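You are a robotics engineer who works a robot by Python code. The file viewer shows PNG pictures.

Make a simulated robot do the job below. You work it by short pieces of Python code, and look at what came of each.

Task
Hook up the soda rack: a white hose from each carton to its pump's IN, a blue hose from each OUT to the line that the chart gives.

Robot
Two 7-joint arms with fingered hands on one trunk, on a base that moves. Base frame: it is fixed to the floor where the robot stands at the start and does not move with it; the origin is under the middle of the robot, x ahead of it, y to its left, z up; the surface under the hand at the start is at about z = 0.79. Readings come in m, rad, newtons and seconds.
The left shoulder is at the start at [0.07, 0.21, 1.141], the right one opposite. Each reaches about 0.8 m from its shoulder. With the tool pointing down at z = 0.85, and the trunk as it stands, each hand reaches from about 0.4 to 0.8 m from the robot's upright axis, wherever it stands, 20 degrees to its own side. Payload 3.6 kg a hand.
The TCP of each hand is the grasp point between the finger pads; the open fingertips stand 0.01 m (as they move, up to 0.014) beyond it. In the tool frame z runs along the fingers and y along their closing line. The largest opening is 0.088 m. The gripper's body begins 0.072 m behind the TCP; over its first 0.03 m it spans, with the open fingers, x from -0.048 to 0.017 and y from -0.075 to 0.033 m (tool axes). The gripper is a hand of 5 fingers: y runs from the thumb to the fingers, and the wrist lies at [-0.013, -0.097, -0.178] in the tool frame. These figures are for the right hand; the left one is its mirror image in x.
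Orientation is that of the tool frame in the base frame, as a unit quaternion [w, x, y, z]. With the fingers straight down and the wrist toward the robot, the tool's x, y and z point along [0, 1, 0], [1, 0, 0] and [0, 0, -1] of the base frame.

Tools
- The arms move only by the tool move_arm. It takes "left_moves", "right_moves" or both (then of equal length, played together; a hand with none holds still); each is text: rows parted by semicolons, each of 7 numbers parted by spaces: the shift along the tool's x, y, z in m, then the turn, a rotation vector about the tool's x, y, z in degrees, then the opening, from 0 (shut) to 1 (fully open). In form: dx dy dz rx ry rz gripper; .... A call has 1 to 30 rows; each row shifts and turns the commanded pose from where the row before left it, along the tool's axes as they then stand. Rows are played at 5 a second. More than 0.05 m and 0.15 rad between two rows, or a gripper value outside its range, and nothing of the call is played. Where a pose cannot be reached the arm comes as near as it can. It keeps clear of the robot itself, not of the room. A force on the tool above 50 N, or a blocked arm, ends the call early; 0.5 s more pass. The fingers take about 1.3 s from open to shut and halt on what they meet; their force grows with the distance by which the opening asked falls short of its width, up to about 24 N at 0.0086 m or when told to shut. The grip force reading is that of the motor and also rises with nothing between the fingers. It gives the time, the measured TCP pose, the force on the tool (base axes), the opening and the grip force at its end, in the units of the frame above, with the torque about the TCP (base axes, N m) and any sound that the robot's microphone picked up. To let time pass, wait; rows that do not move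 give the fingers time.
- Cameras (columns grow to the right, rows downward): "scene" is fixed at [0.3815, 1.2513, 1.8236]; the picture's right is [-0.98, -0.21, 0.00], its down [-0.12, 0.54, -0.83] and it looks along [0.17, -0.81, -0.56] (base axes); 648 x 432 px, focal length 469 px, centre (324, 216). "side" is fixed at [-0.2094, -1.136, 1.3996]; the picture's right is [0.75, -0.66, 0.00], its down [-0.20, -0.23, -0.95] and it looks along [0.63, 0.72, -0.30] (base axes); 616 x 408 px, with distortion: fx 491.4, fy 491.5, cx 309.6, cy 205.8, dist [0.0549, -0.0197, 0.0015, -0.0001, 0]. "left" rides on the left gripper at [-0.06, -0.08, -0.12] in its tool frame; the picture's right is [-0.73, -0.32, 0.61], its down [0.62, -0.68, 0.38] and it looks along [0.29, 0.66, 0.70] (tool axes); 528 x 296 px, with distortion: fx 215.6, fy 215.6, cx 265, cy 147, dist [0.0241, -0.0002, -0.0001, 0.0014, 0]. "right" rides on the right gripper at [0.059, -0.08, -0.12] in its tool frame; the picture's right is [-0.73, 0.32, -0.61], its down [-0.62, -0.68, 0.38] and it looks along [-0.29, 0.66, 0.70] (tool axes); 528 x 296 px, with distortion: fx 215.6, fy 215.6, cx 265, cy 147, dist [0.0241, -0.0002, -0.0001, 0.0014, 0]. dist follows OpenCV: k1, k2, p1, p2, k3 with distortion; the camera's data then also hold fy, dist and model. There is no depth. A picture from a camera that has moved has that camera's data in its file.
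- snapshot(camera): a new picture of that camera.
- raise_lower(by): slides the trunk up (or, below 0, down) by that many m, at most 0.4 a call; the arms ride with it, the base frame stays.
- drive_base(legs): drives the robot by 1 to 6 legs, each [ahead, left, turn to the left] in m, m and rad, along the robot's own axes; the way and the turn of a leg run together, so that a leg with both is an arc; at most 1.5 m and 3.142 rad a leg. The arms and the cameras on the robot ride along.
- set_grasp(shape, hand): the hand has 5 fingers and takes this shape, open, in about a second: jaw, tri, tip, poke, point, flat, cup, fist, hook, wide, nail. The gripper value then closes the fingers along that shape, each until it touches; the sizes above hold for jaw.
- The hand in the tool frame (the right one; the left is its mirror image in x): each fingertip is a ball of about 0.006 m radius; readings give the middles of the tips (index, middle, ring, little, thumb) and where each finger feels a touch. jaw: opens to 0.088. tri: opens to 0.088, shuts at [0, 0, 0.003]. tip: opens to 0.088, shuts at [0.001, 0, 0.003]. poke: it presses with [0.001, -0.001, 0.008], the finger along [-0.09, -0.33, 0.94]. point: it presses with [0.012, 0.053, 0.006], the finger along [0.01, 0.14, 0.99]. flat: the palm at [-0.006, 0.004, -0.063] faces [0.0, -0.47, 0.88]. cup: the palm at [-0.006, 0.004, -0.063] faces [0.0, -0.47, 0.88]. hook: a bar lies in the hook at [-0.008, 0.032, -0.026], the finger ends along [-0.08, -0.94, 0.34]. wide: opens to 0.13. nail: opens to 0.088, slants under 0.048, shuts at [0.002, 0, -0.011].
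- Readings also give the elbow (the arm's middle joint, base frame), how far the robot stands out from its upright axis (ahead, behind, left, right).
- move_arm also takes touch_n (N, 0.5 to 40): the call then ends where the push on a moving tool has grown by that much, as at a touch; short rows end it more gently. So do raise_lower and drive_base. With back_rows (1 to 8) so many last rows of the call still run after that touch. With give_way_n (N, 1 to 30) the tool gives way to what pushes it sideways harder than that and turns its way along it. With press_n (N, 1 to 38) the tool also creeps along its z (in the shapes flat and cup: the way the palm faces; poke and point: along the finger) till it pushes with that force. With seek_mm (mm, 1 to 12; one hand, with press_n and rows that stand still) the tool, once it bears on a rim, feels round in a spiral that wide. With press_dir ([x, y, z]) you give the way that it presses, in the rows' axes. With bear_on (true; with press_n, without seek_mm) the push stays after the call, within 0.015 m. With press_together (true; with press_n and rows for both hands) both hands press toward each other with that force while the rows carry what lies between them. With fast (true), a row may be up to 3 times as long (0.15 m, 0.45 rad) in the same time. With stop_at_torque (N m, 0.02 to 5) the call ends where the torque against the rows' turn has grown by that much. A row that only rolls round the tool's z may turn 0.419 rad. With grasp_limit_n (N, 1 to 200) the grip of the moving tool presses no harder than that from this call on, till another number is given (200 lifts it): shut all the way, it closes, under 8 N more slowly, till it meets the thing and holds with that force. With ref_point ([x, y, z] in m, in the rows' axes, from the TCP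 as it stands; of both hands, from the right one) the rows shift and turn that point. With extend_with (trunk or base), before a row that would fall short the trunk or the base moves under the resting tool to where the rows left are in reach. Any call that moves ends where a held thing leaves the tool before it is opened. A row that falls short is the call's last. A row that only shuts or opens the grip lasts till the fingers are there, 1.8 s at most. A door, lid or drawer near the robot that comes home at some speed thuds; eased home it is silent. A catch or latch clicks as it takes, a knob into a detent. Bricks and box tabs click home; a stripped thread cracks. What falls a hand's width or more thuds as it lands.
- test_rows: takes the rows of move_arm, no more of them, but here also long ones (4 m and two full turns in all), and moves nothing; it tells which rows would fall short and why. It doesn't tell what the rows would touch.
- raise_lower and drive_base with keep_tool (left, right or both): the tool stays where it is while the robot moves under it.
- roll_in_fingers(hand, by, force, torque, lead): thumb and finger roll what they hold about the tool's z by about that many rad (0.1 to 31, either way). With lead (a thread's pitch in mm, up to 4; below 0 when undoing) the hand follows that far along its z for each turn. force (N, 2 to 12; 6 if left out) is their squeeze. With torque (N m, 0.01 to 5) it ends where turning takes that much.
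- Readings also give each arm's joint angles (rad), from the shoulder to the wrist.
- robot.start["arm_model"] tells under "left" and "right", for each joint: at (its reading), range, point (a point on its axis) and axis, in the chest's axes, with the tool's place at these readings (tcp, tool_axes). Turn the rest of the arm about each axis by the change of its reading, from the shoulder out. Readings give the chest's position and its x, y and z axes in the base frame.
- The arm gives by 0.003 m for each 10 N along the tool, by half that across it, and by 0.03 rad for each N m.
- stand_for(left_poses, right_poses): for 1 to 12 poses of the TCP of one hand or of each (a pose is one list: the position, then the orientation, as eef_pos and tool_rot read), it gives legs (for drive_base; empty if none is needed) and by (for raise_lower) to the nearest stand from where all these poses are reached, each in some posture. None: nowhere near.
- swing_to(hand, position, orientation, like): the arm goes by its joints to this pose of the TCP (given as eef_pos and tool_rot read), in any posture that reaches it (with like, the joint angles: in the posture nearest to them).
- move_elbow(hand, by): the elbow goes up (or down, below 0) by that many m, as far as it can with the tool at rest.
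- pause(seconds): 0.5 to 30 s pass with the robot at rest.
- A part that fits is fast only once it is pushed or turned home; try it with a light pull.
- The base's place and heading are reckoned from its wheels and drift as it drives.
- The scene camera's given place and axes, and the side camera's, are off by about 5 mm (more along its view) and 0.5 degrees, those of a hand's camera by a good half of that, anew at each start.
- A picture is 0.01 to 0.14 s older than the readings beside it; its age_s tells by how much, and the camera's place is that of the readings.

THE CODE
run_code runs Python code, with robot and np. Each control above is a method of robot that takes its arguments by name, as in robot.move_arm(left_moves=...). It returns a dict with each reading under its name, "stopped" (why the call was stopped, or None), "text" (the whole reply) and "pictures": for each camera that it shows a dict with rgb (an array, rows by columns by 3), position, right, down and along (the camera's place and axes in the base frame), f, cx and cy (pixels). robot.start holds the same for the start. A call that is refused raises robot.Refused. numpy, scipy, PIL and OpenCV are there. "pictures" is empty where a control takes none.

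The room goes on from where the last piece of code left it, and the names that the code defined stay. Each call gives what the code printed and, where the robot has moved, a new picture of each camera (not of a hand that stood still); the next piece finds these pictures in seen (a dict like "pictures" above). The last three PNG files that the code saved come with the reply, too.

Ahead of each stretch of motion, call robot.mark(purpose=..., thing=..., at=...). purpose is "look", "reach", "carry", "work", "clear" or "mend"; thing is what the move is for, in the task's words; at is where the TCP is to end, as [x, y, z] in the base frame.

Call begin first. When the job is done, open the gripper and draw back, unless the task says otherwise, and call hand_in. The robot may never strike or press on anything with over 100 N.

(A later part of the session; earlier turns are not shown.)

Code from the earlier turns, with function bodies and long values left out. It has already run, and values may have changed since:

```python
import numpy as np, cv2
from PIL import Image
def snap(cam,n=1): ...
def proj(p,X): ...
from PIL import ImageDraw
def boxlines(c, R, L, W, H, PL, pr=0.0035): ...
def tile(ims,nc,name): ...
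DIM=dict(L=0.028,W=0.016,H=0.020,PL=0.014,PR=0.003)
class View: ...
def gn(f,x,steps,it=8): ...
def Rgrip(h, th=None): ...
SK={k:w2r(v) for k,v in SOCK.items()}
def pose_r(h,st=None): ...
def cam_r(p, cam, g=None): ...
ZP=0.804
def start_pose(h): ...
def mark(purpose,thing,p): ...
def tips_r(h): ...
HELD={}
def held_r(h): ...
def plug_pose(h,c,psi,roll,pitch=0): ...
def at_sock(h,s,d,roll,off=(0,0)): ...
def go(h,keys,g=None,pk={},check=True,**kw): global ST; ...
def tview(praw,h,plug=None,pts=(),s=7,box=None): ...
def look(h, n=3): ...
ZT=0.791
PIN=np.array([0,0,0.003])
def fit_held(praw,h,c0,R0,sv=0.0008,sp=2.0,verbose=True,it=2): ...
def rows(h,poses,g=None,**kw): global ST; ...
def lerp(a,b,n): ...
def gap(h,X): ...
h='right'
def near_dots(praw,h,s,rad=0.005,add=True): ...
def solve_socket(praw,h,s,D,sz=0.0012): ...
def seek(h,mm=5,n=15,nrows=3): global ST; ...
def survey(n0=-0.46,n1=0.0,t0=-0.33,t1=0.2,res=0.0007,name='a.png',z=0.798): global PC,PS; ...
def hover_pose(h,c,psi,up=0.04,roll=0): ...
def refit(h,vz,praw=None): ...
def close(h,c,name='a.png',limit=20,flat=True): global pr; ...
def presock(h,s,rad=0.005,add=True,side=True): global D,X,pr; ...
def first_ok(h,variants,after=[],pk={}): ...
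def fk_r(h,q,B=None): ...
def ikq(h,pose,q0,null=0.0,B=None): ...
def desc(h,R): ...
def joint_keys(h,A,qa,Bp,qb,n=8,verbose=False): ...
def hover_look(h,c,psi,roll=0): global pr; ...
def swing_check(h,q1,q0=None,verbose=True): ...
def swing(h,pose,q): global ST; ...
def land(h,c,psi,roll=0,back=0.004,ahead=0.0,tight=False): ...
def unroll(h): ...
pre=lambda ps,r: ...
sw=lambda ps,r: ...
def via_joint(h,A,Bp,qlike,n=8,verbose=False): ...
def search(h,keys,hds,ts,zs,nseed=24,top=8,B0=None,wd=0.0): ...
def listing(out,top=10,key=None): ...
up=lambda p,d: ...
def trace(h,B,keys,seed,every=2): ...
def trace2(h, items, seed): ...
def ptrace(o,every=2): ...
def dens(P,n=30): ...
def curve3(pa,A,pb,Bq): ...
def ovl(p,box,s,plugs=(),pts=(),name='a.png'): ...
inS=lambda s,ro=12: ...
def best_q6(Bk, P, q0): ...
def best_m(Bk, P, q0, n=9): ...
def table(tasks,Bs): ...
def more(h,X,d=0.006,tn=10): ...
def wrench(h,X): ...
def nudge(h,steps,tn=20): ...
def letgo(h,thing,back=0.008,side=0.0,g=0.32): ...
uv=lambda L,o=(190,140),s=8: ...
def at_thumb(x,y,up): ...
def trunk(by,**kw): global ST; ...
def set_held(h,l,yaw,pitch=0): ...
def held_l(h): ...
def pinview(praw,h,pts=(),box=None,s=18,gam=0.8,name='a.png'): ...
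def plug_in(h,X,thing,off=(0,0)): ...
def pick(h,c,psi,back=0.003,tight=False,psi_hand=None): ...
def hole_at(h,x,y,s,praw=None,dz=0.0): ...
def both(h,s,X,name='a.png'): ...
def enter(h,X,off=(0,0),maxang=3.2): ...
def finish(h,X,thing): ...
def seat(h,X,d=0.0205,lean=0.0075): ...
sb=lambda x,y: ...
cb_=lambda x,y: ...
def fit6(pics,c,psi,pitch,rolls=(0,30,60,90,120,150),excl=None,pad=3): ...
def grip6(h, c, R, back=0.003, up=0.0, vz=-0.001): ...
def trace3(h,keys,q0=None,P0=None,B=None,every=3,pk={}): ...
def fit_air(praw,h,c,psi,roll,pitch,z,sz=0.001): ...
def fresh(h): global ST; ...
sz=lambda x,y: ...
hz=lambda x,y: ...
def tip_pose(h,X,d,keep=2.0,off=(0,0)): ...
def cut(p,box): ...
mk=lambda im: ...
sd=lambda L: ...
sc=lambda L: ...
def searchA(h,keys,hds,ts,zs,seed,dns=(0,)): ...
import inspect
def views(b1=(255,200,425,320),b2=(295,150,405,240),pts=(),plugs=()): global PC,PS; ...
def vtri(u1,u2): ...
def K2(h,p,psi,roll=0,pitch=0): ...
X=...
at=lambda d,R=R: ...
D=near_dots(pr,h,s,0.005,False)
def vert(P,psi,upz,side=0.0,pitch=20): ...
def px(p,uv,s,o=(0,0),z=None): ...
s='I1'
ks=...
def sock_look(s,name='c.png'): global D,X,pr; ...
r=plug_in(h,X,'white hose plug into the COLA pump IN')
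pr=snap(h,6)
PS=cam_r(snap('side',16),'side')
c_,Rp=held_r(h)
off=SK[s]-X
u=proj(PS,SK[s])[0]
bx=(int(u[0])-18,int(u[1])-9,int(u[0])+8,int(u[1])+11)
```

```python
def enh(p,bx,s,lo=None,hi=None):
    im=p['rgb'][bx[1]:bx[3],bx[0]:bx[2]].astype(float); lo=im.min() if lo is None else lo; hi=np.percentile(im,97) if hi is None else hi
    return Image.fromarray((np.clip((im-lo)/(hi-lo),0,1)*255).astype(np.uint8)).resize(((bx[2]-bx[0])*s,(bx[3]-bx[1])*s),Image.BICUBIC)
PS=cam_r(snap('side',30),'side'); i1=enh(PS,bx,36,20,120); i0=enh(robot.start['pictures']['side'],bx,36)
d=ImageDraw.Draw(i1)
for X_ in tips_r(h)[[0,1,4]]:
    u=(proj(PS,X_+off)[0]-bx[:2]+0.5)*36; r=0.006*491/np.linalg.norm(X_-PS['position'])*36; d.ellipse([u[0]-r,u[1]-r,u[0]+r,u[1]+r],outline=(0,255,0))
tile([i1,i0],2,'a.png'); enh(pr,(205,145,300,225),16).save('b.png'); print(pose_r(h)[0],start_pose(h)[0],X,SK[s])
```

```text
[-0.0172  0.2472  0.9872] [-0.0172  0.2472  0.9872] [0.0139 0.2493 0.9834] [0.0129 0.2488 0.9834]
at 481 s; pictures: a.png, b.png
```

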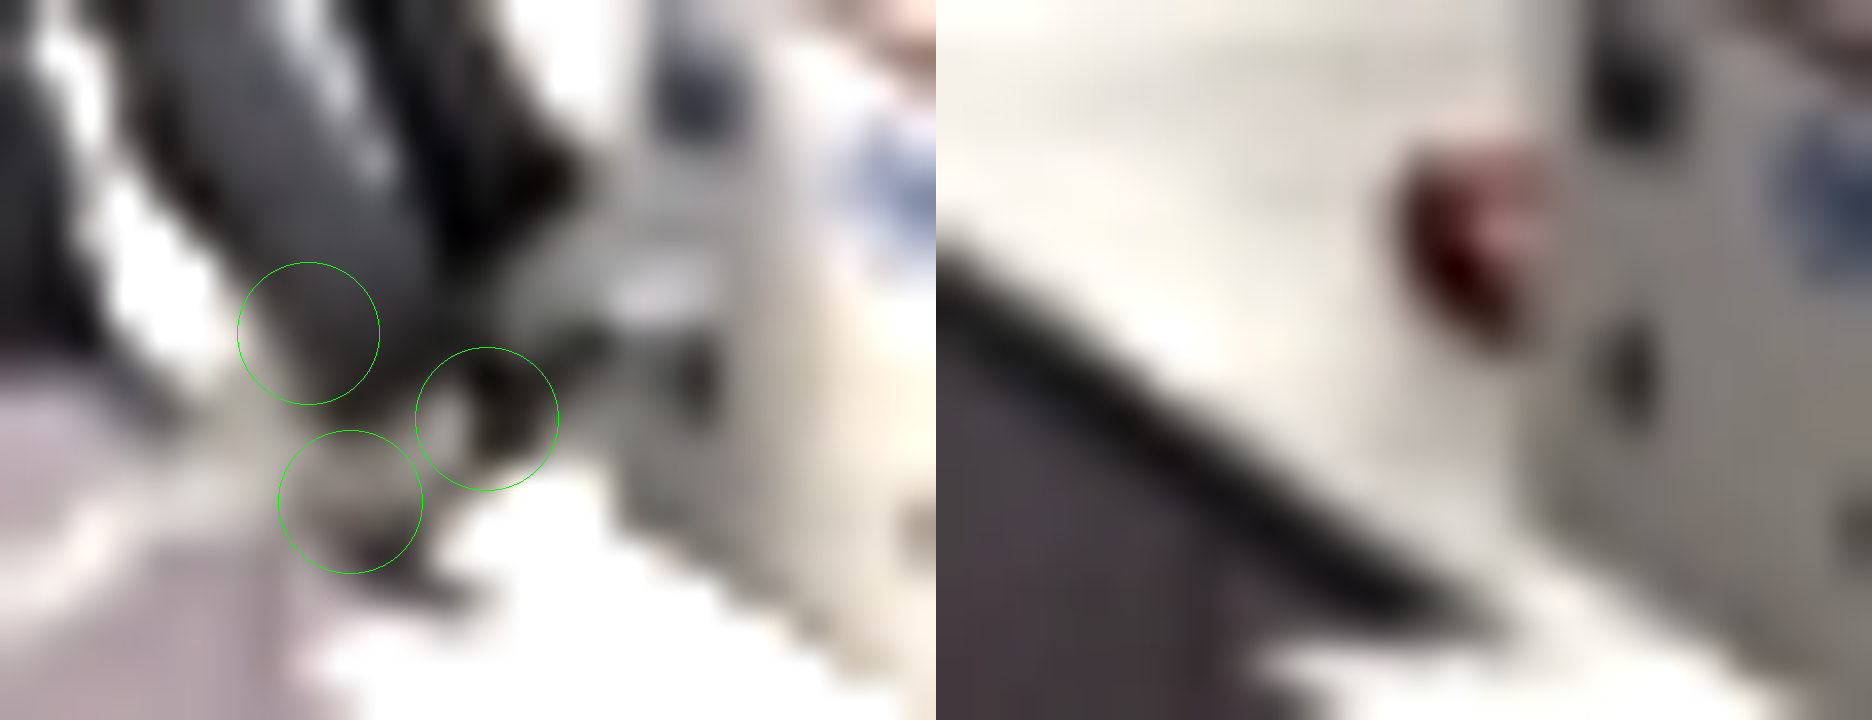

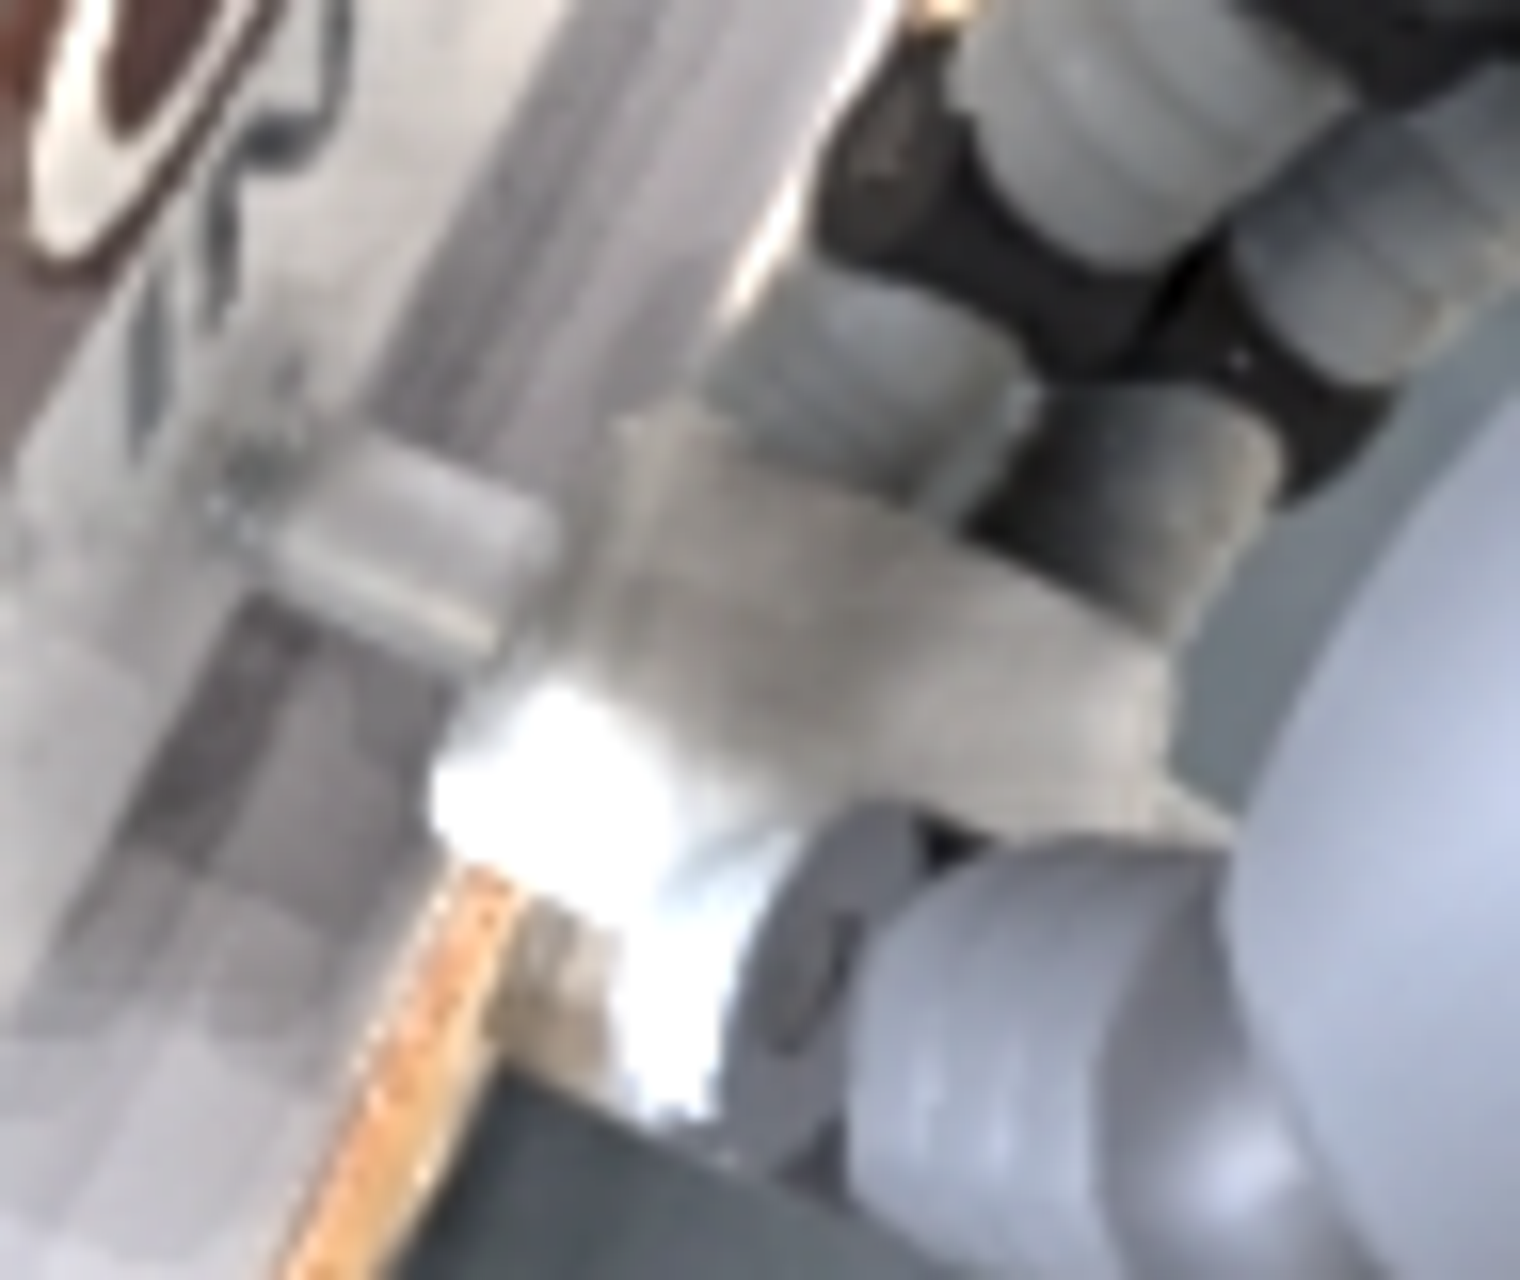

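```python
set_held(h,(2.3,0.9,-0.6),2,-8.5); fit_held(pr,h,*HELD[h],sv=0.00005,sp=0.1); print(held_l(h)); gap(h,X); both(h,s,X,'c.png')
c_,Rp=held_r(h); print('tip - X',((c_+Rp[:,0]*0.0275-X)*1000).round(1))
```

```text
held: centre [ 1.8  1.7 -0.7] tip [29.   1.7  3.3] roll/pitch/yaw [ 7.2 -8.4  0.5] change [-0.5  0.8 -0.   6.9 -0.  -2. ] e 13.5
(array([ 1.8,  1.7, -0.7]), array([ 7.2, -8.4,  0.5]))
body front - socket mm [-15.   -0.1   2.6] axis [ 0.99  -0.016  0.139]
tip - X [-0.9 -0.3  4.6]
at 481 s; pictures: c.png
```

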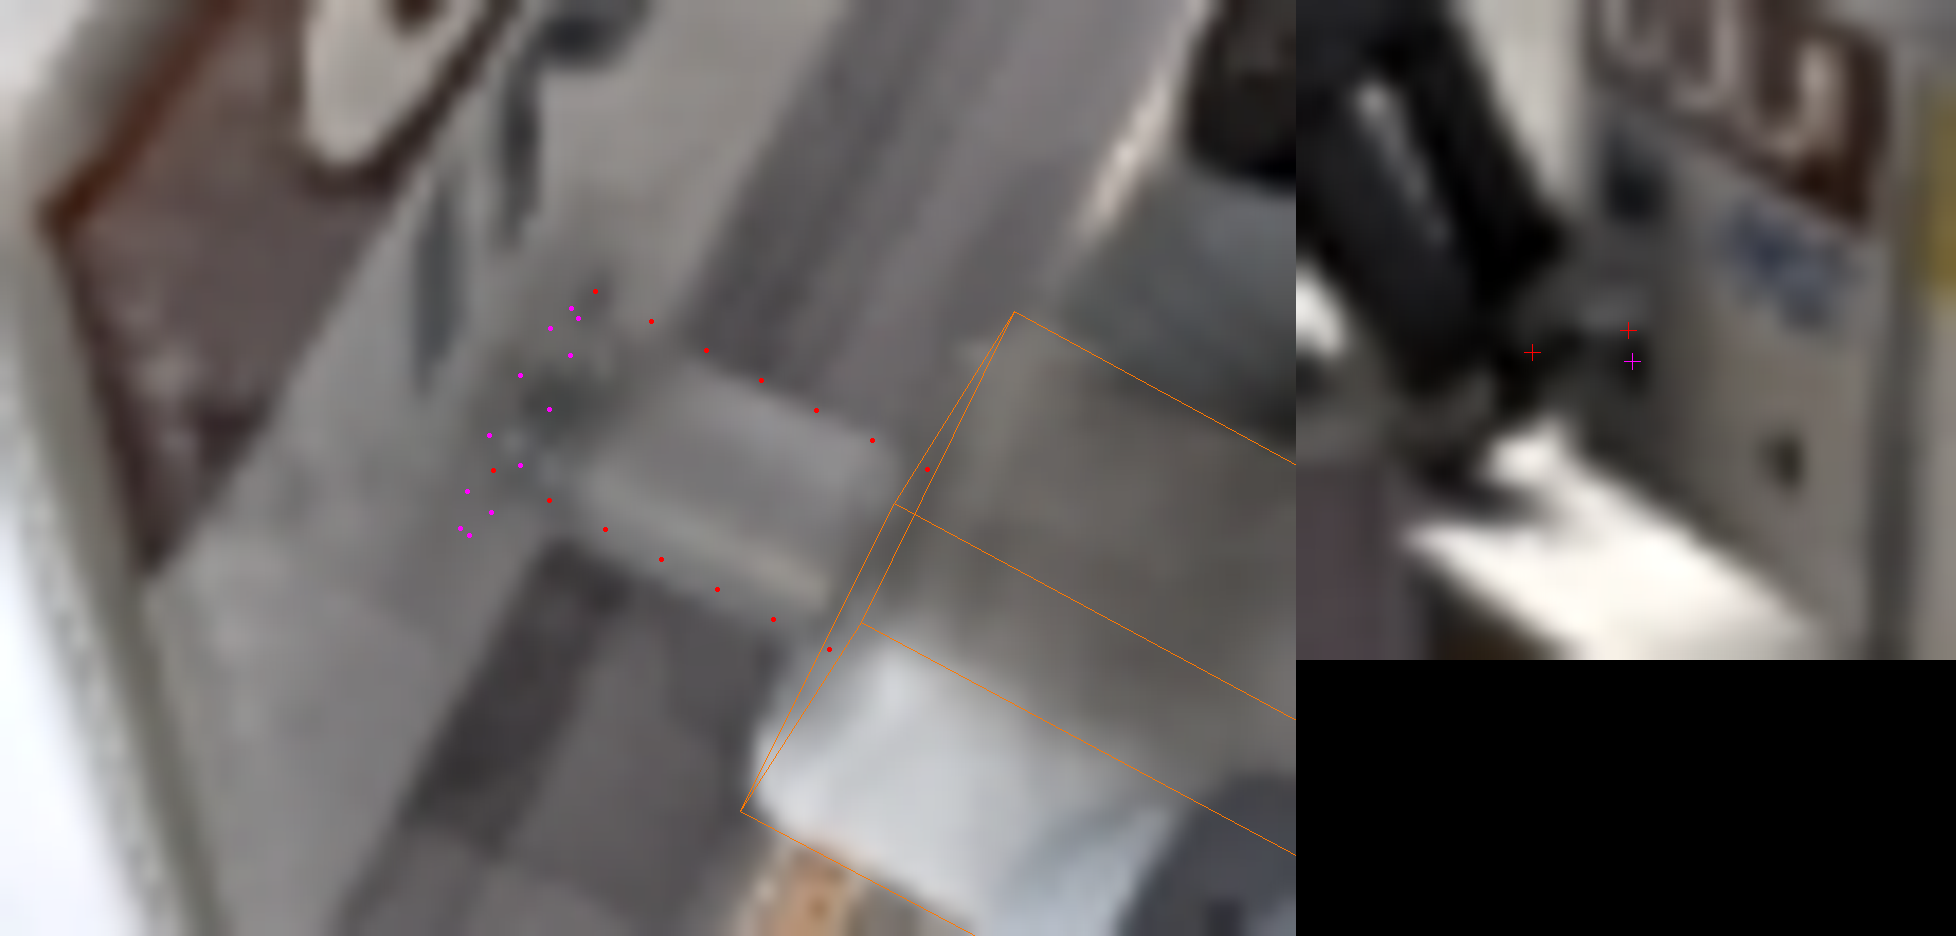

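```python
mark('mend','white hose plug into the COLA pump IN',start_pose(h)[0]+[0.014,-0.0016,-0.0048])
a=start_pose(h); rows(h,[(a[0]+[-0.0035,0,0],a[1]),(a[0]+[-0.0045,-0.0016,-0.0048],a[1])])
pr=look(h,6); set_held(h,(2.2,1.9,-0.7),2.0,-8.5); gap(h,X); both(h,s,X,'c.png')
PS=cam_r(snap('side',30),'side'); enh(PS,bx,40,20,130).save('a.png')
```

```text
right p [-0.02    0.2455  0.9828] F [-0.5 -0.2 -0.1] w 0.0097 gf 14.2 q [-0.28  2.28 -0.83  1.76 -1.48  0.78 -0.1 ] t 481.6
   tips [[7.8, 12.8, 4.4], [3.4, -13.1, 3.1]] touch [[7.9, 8.2, 2.5], [-7.5, 6.1, 3.4], [3.0, -8.6, 2.5]]
body front - socket mm [-17.9  -0.7  -1.9] axis [0.989 0.017 0.148]
at 489 s; pictures: scene, right, side, c.png, a.png
```

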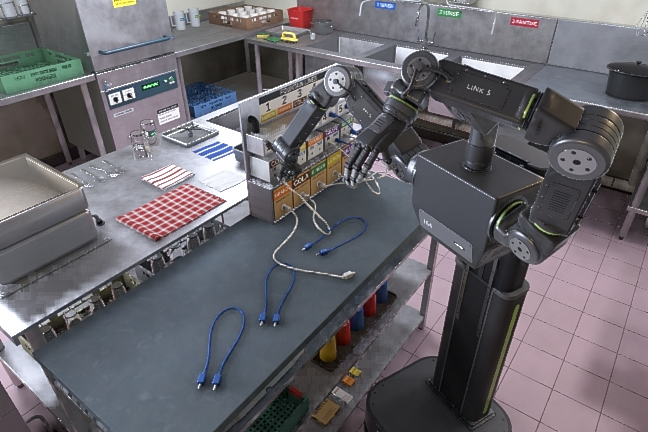

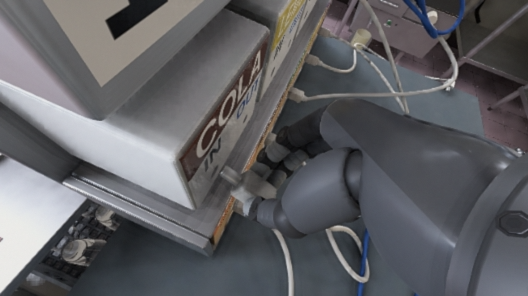

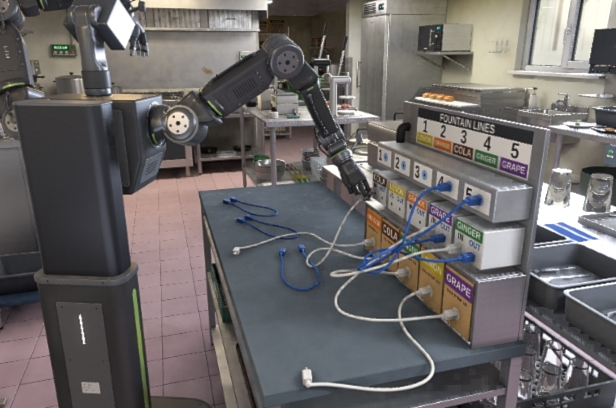

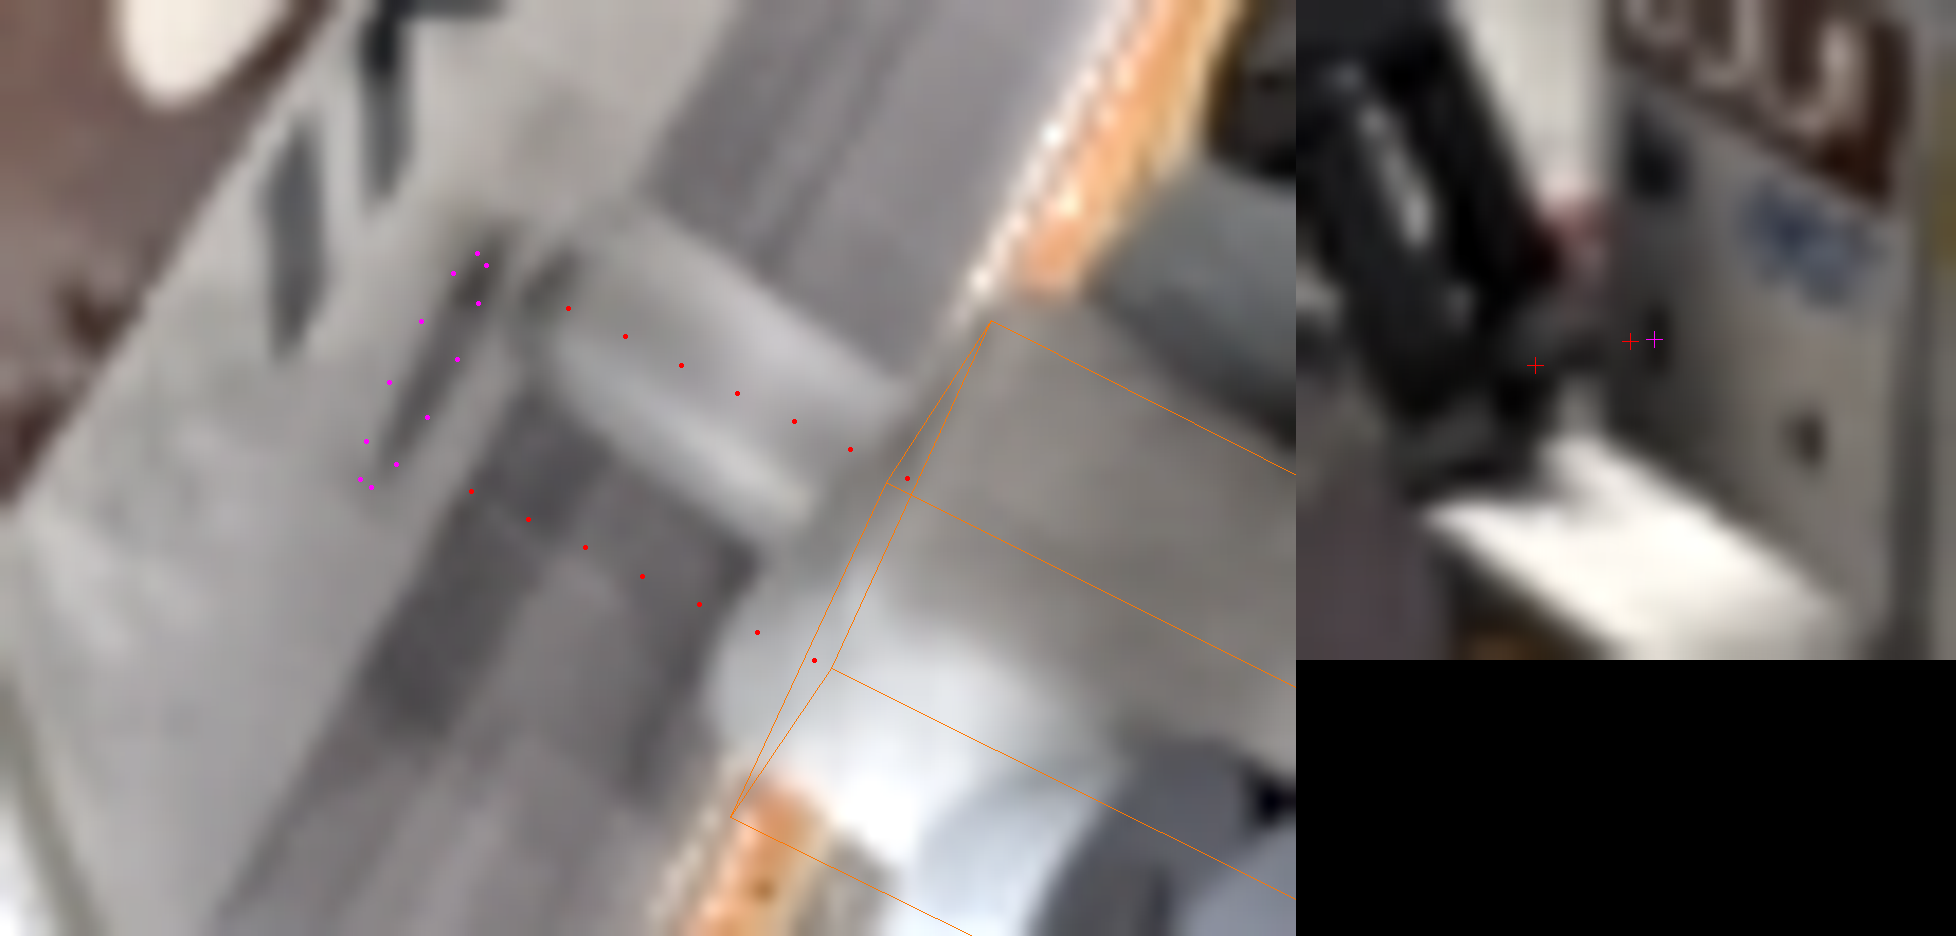

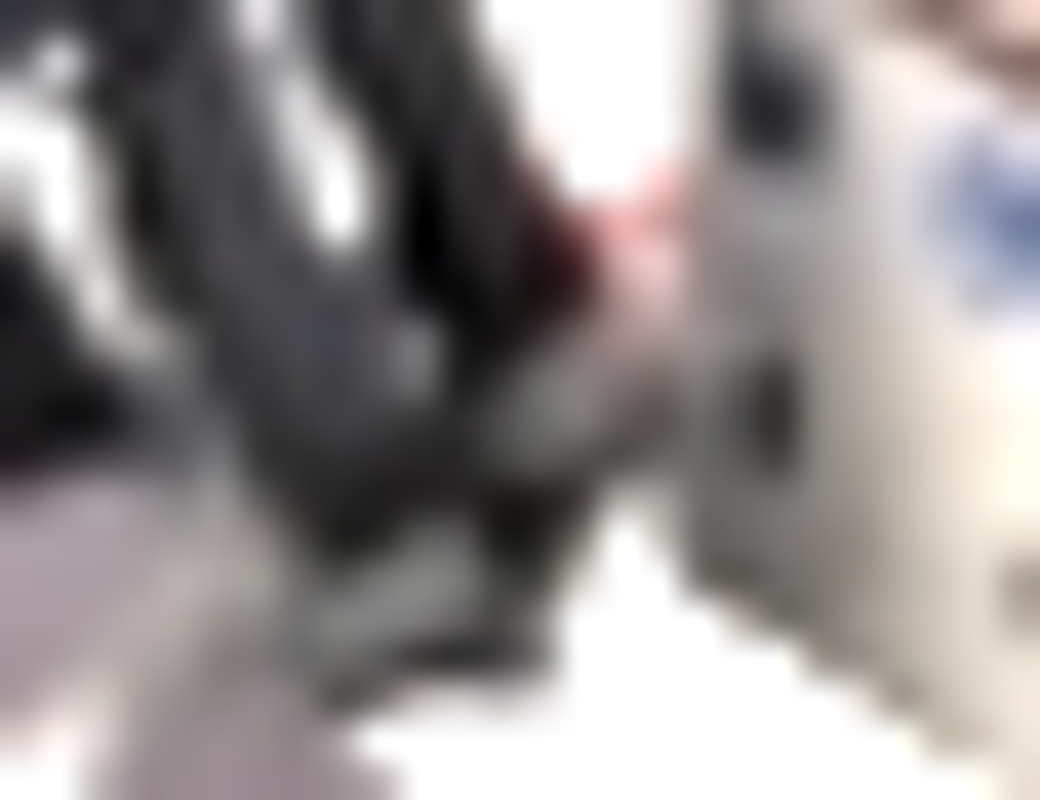

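```python
p_old=pr; pr=look(h,3); print('change',np.abs(pr['rgb'][160:200,215:270].astype(float)-p_old['rgb'][160:200,215:270]).mean())
for pit in (-16,-20,-24):
    set_held(h,(3.0,1.0,-0.3),-2,pit); fit_held(pr,h,*HELD[h],sv=0.00005,sp=0.1); c_,Rp=held_r(h); print('   tip - X',((c_+Rp[:,0]*0.0275-X)*1000).round(1))
set_held(h,(3.0,1.0,-0.3),-2,-20); fit_held(pr,h,*HELD[h],sv=0.00005,sp=0.1,verbose=False)
pinview(pr,h,[X],name='c.png'); PS=cam_r(snap('side',8),'side'); c_,Rp=held_r(h); i=enh(PS,bx,40,20,130); d=ImageDraw.Draw(i)
for a_,b_ in boxlines(c_+off,Rp,DIM['L'],DIM['W'],DIM['H'],DIM['PL'],DIM['PR']):
    uv=(proj(PS,[a_,b_])-bx[:2]+0.5)*40; d.line([tuple(uv[0]),tuple(uv[1])],fill=(255,0,0))
i.save('a.png')
```

```text
change 8.45
held: centre [ 1.7  2.8 -0.7] tip [27.9 -1.3  6.6] roll/pitch/yaw [  9.7 -16.1  -7.3] change [-1.5  1.7 -0.   9.1 -0.  -6.6] e 16.8
   tip - X [-5.2 -5.2  2.6]
held: centre [ 1.8  2.8 -0.8] tip [27.5 -0.6  8.4] roll/pitch/yaw [  9.1 -20.1  -5.6] change [-1.4  1.8 -0.   8.7  0.  -5.2] e 16.4
   tip - X [-5.6 -4.8  4.5]
held: centre [ 2.2  2.8 -0.7] tip [27.4  0.5 10.4] roll/pitch/yaw [  9.1 -24.1  -3.1] change [-0.9  1.8 -0.   9.   0.  -3.1] e 16.8
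   tip - X [-5.8 -4.1  6.6]
at 497 s; pictures: c.png, a.png
```

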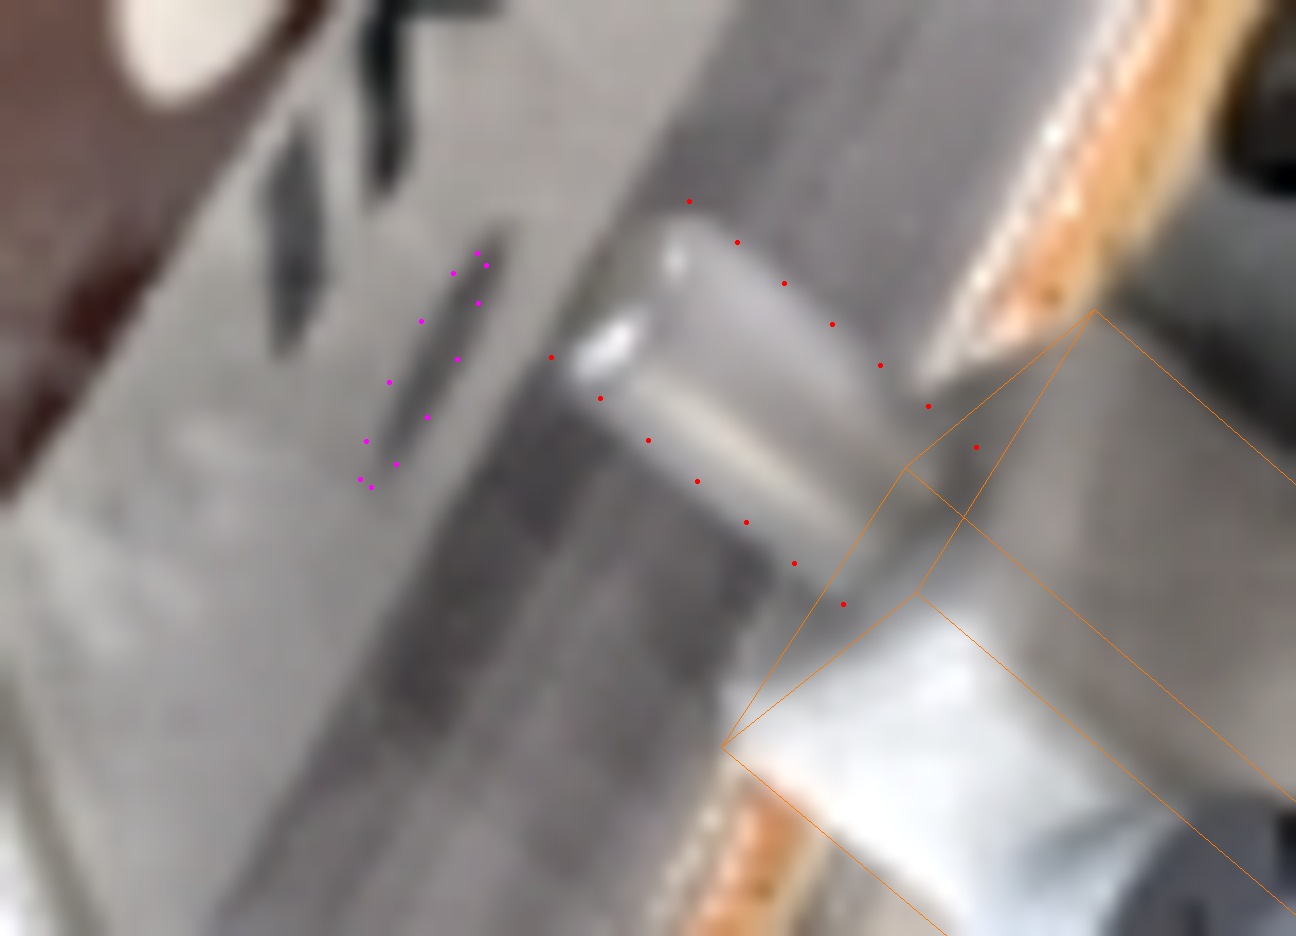

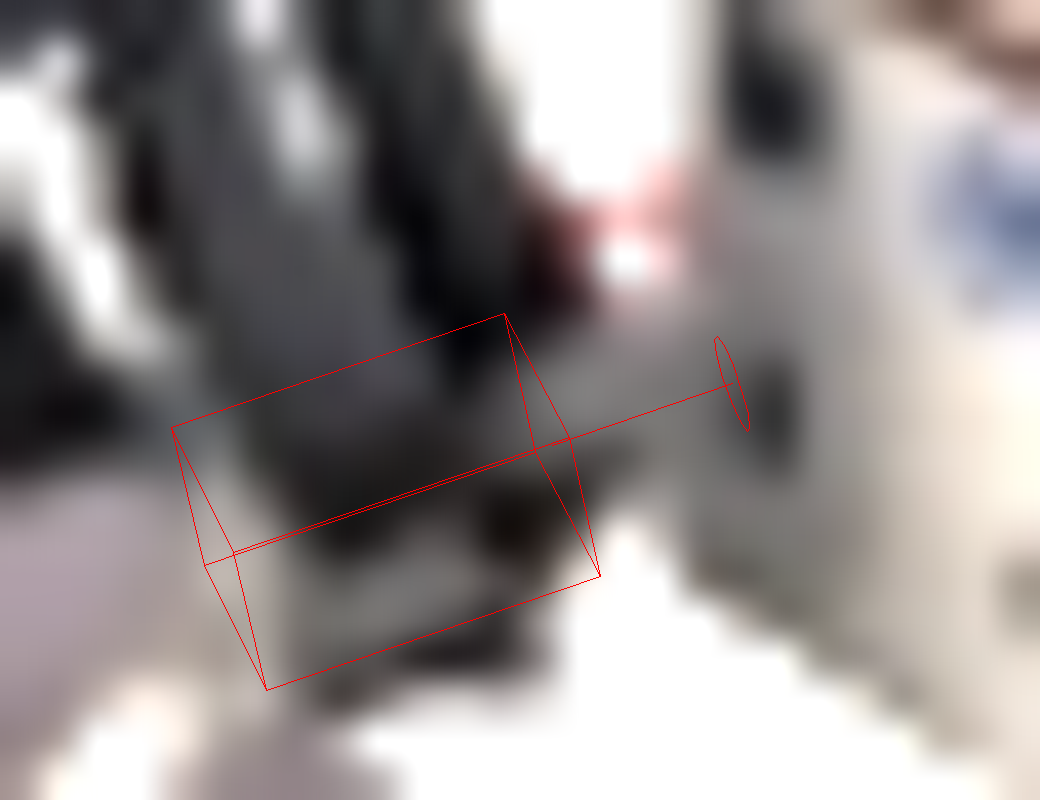

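```python
set_held(h,(2.5,0.8,-1.0),0,0); cT=np.array([-0.045,0.36,ZP])
mark('mend','white hose plug for the COLA pump IN',plug_pose(h,cT,0,0)[0])
a=start_pose(h)
ok=go(h,[(a[0]+[-0.03,0.025,-0.005],a[1]),plug_pose(h,(-0.055,0.35,0.89),0,4),plug_pose(h,up(cT,0.026),0,0)])
a=start_pose(h); e=plug_pose(h,up(cT,-0.002),0,0); rows(h,lerp(a,e,6),touch_n=3.5); print((tips_r(h)[[0,1,4],2]-ZT).round(4))
pr=look(h,2); tview(pr,h,HELD[h],s=6).save('a.png')
```

```text
NOT MOVED: right hand would fall short: row 6 (row 6: joint 1 at its end (1 is at the shoulder); short by 0.022 m and 0.017 rad; another posture of the arm reaches the last pose; with extend_with the robot looks for a place from which the rows are in reach)
right p [-0.0416  0.3358  0.8406] F [ 0.2 -0.   0.2] w 0.0115 gf 13.9 q [-1.14  2.17 -0.05  1.49 -1.58  0.98  0.2 ] t 504.2
   tips [[7.1, 10.9, 3.0], [-1.2, -12.6, 2.5]] touch [[6.8, 7.7, 3.2], [-7.7, 9.8, 2.7], [-0.6, -9.4, 3.0]]
  EXTRA: ['right hand out of reach, approached as far as the arm can: row 5 (row 5: joint 1 at its end (1 is at the shoulder); short by 0.009 m and 0.0 rad)']
[0.0495 0.043  0.0473]
at 505 s; pictures: scene, right, side, a.png
```

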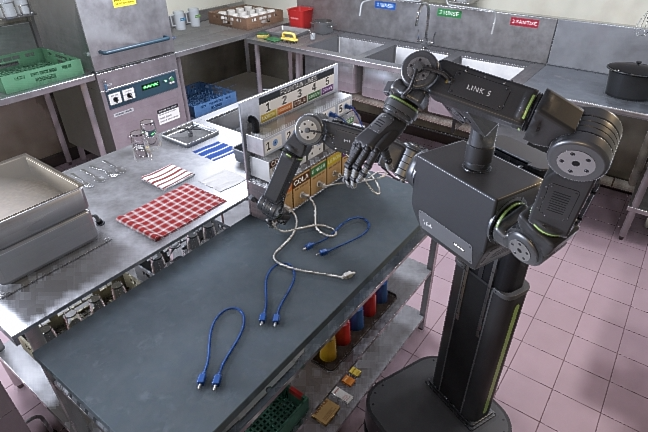

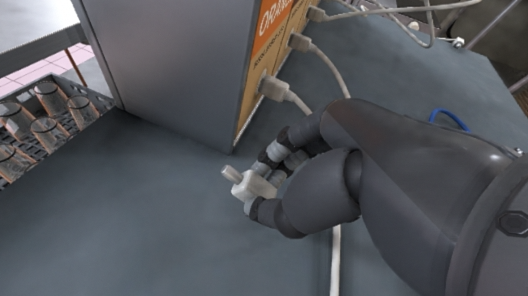

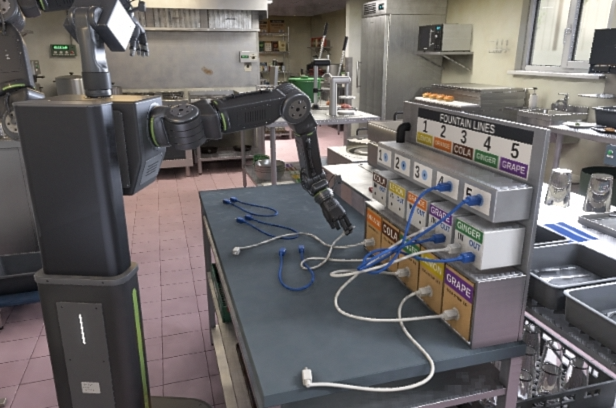

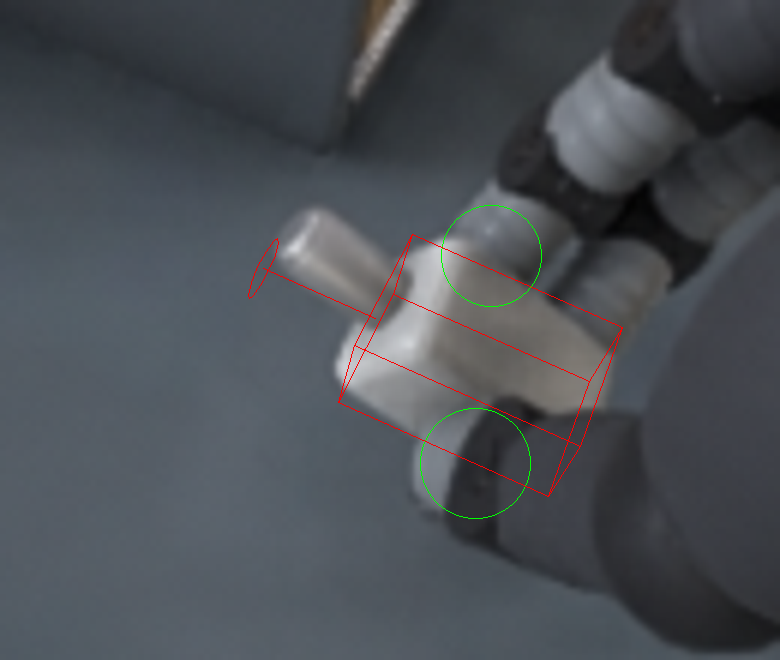

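```python
trunk(-0.041,touch_n=3.5); print((tips_r(h)[[0,1,4],2]-ZT).round(4))
pr=look(h,2); tview(pr,h,HELD[h],s=6).save('a.png')
```

```text
right p [-0.0412  0.3382  0.805 ] F [ 0.3 -0.9  2.1] w 0.0115 gf 16.4 q [-1.15  2.17 -0.03  1.48 -1.59  1.    0.2 ] t 511.5
   tips [[7.1, 10.9, 3.0], [1.4, -12.8, 1.6]] touch [[6.9, 8.0, 3.4], [-7.1, 7.9, 2.9], [1.2, -8.6, 1.1]]
  EXTRA: ['stopped: the force on the tool changed by as much as was asked; the commanded pose is now the measured one']
[-0.749  0.27   1.183  1.175]
[0.014  0.0083 0.0136]
at 512 s; pictures: scene, right, left, side, a.png
```

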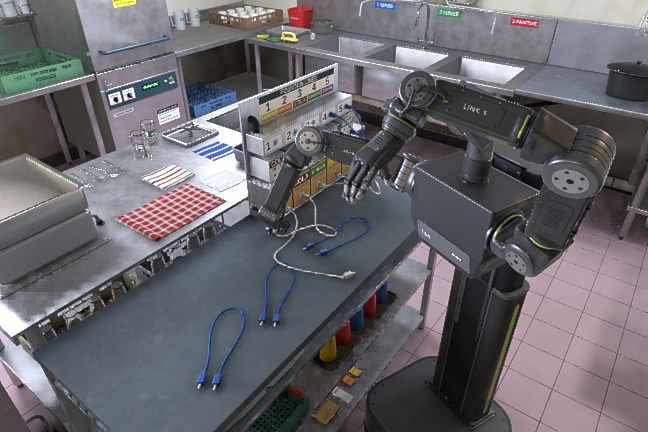

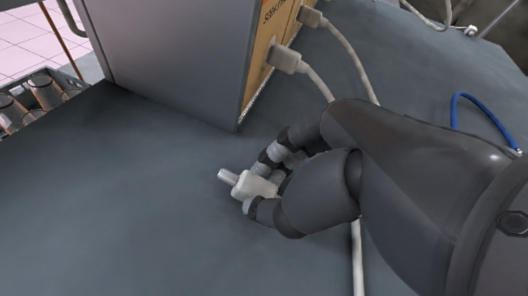

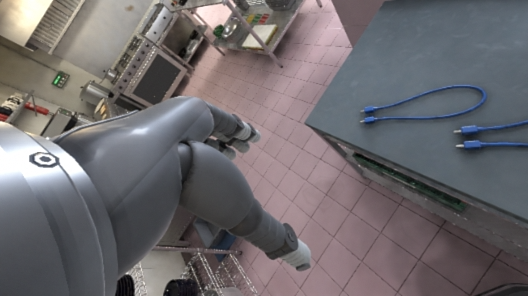

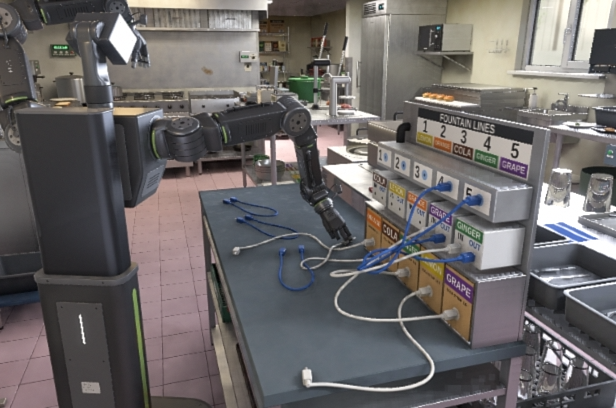

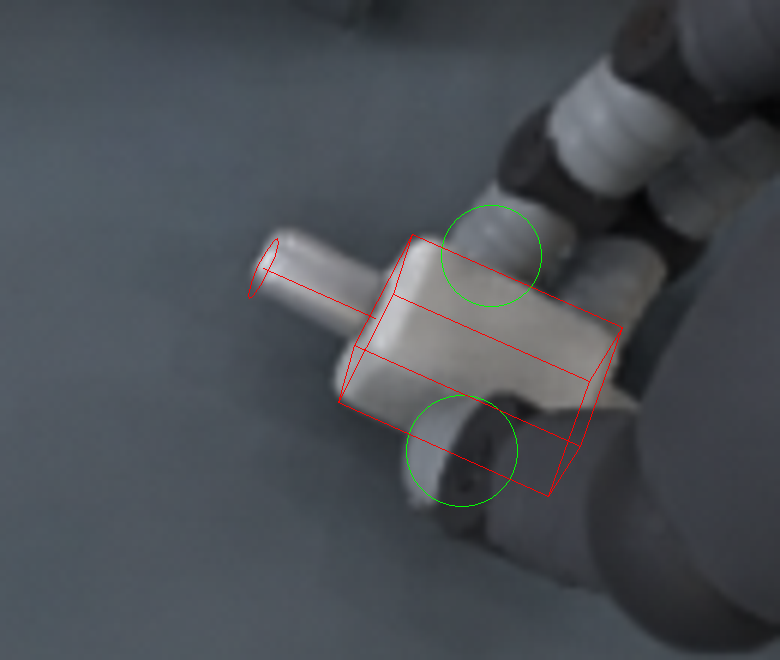

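```python
trunk(-0.003)
a=start_pose(h); rows(h,[a,a],g=0.0,grasp_limit_n=200); print((tips_r(h)[[0,1,4],2]-ZT).round(4))
pr=snap(h,3); pt,R=pose_r(h); N=Rgrip(h).T; lz=(N.T@(R.T@(np.array([pt[0],pt[1],ZP+0.0005])-pt)-PIN))[2]; print(lz)
set_held(h,(2.5,0.8,-1.0),0,0); fit_held(pr,h,*HELD[h],sv=0.00005,sp=0.1); tview(pr,h,HELD[h],s=6).save('a.png'); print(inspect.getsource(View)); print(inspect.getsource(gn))
```

```text
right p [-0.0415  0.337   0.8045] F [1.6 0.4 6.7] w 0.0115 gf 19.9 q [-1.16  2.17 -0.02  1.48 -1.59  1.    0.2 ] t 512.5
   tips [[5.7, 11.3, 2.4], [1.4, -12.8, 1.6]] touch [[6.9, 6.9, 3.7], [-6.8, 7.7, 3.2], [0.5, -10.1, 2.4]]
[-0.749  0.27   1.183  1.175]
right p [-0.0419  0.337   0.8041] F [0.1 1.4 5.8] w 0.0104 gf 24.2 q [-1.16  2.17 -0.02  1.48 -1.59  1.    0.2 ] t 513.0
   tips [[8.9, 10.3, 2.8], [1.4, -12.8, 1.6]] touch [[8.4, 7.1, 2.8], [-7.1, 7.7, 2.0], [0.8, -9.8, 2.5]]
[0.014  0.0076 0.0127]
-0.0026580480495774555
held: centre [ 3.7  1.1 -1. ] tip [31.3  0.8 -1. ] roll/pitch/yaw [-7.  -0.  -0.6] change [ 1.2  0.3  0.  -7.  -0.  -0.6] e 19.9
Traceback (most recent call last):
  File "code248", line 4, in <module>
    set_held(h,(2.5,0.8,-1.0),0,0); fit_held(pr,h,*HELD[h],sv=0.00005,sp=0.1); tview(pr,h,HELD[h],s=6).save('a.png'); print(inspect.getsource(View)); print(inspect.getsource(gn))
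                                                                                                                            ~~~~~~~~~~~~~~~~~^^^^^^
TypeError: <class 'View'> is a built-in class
at 513 s; pictures: scene, side, a.png
```

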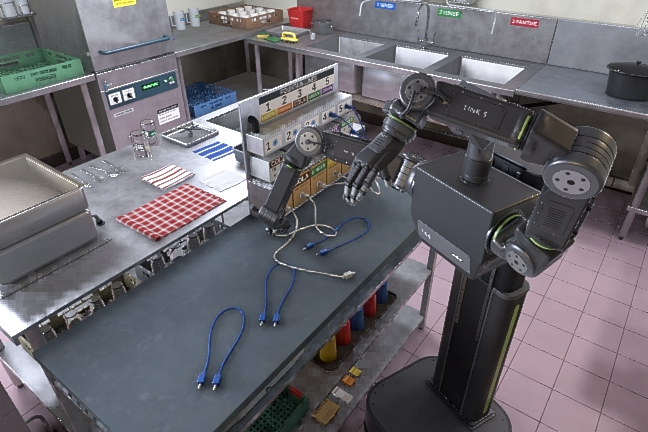

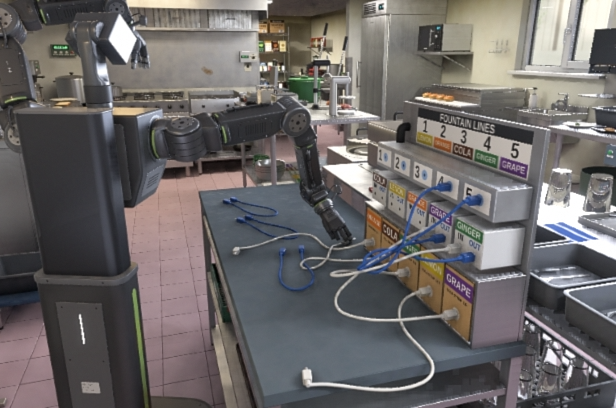

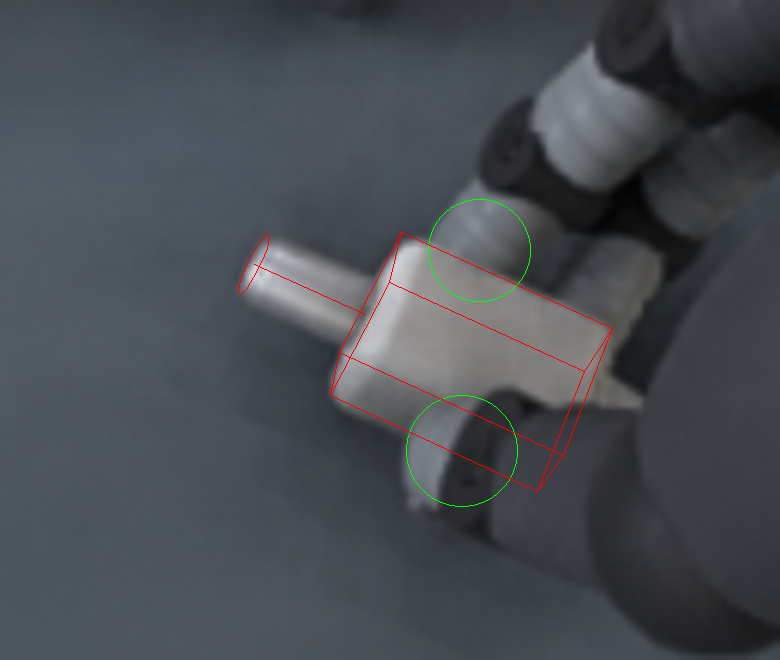

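```python
set_held(h,(3.7,0.6,-2.0),-0.6,0); c_,Rp=held_r(h); print(c_,Rp[:,0])
PS=cam_r(snap('side',16),'side'); PC=cam_r(snap('scene',16),'scene')
def zoomfit(p,c_,Rp,name,w=14,hh=10,s=44,lo=None,hi=None):
    u=proj(p,c_+Rp[:,0]*0.008)[0]; bx=(int(u[0])-w,int(u[1])-hh,int(u[0])+w,int(u[1])+hh); i=enh(p,bx,s,lo,hi); d=ImageDraw.Draw(i)
    for a_,b_ in boxlines(c_,Rp,DIM['L'],DIM['W'],DIM['H'],DIM['PL'],DIM['PR']):
        uv=(proj(p,[a_,b_])-bx[:2]+0.5)*s; d.line([tuple(uv[0]),tuple(uv[1])],fill=(255,0,0))
    for X_ in tips_r(h)[[0,1,4]]:
        u=(proj(p,X_)[0]-bx[:2]+0.5)*s; r=0.006*p['f']/np.linalg.norm(X_-p['position'])*s; d.ellipse([u[0]-r,u[1]-r,u[0]+r,u[1]+r],outline=(0,255,0))
    i.save(name)
zoomfit(PS,c_,Rp,'a.png'); zoomfit(PC,c_,Rp,'b.png'); pr=snap(h,4); pinview(pr,h,[],box=(205,152,290,215),name='c.png')
```

```text
[-0.0369  0.3377  0.7994] [ 0.9999 -0.0092  0.0047]
at 518 s; pictures: a.png, b.png, c.png
```

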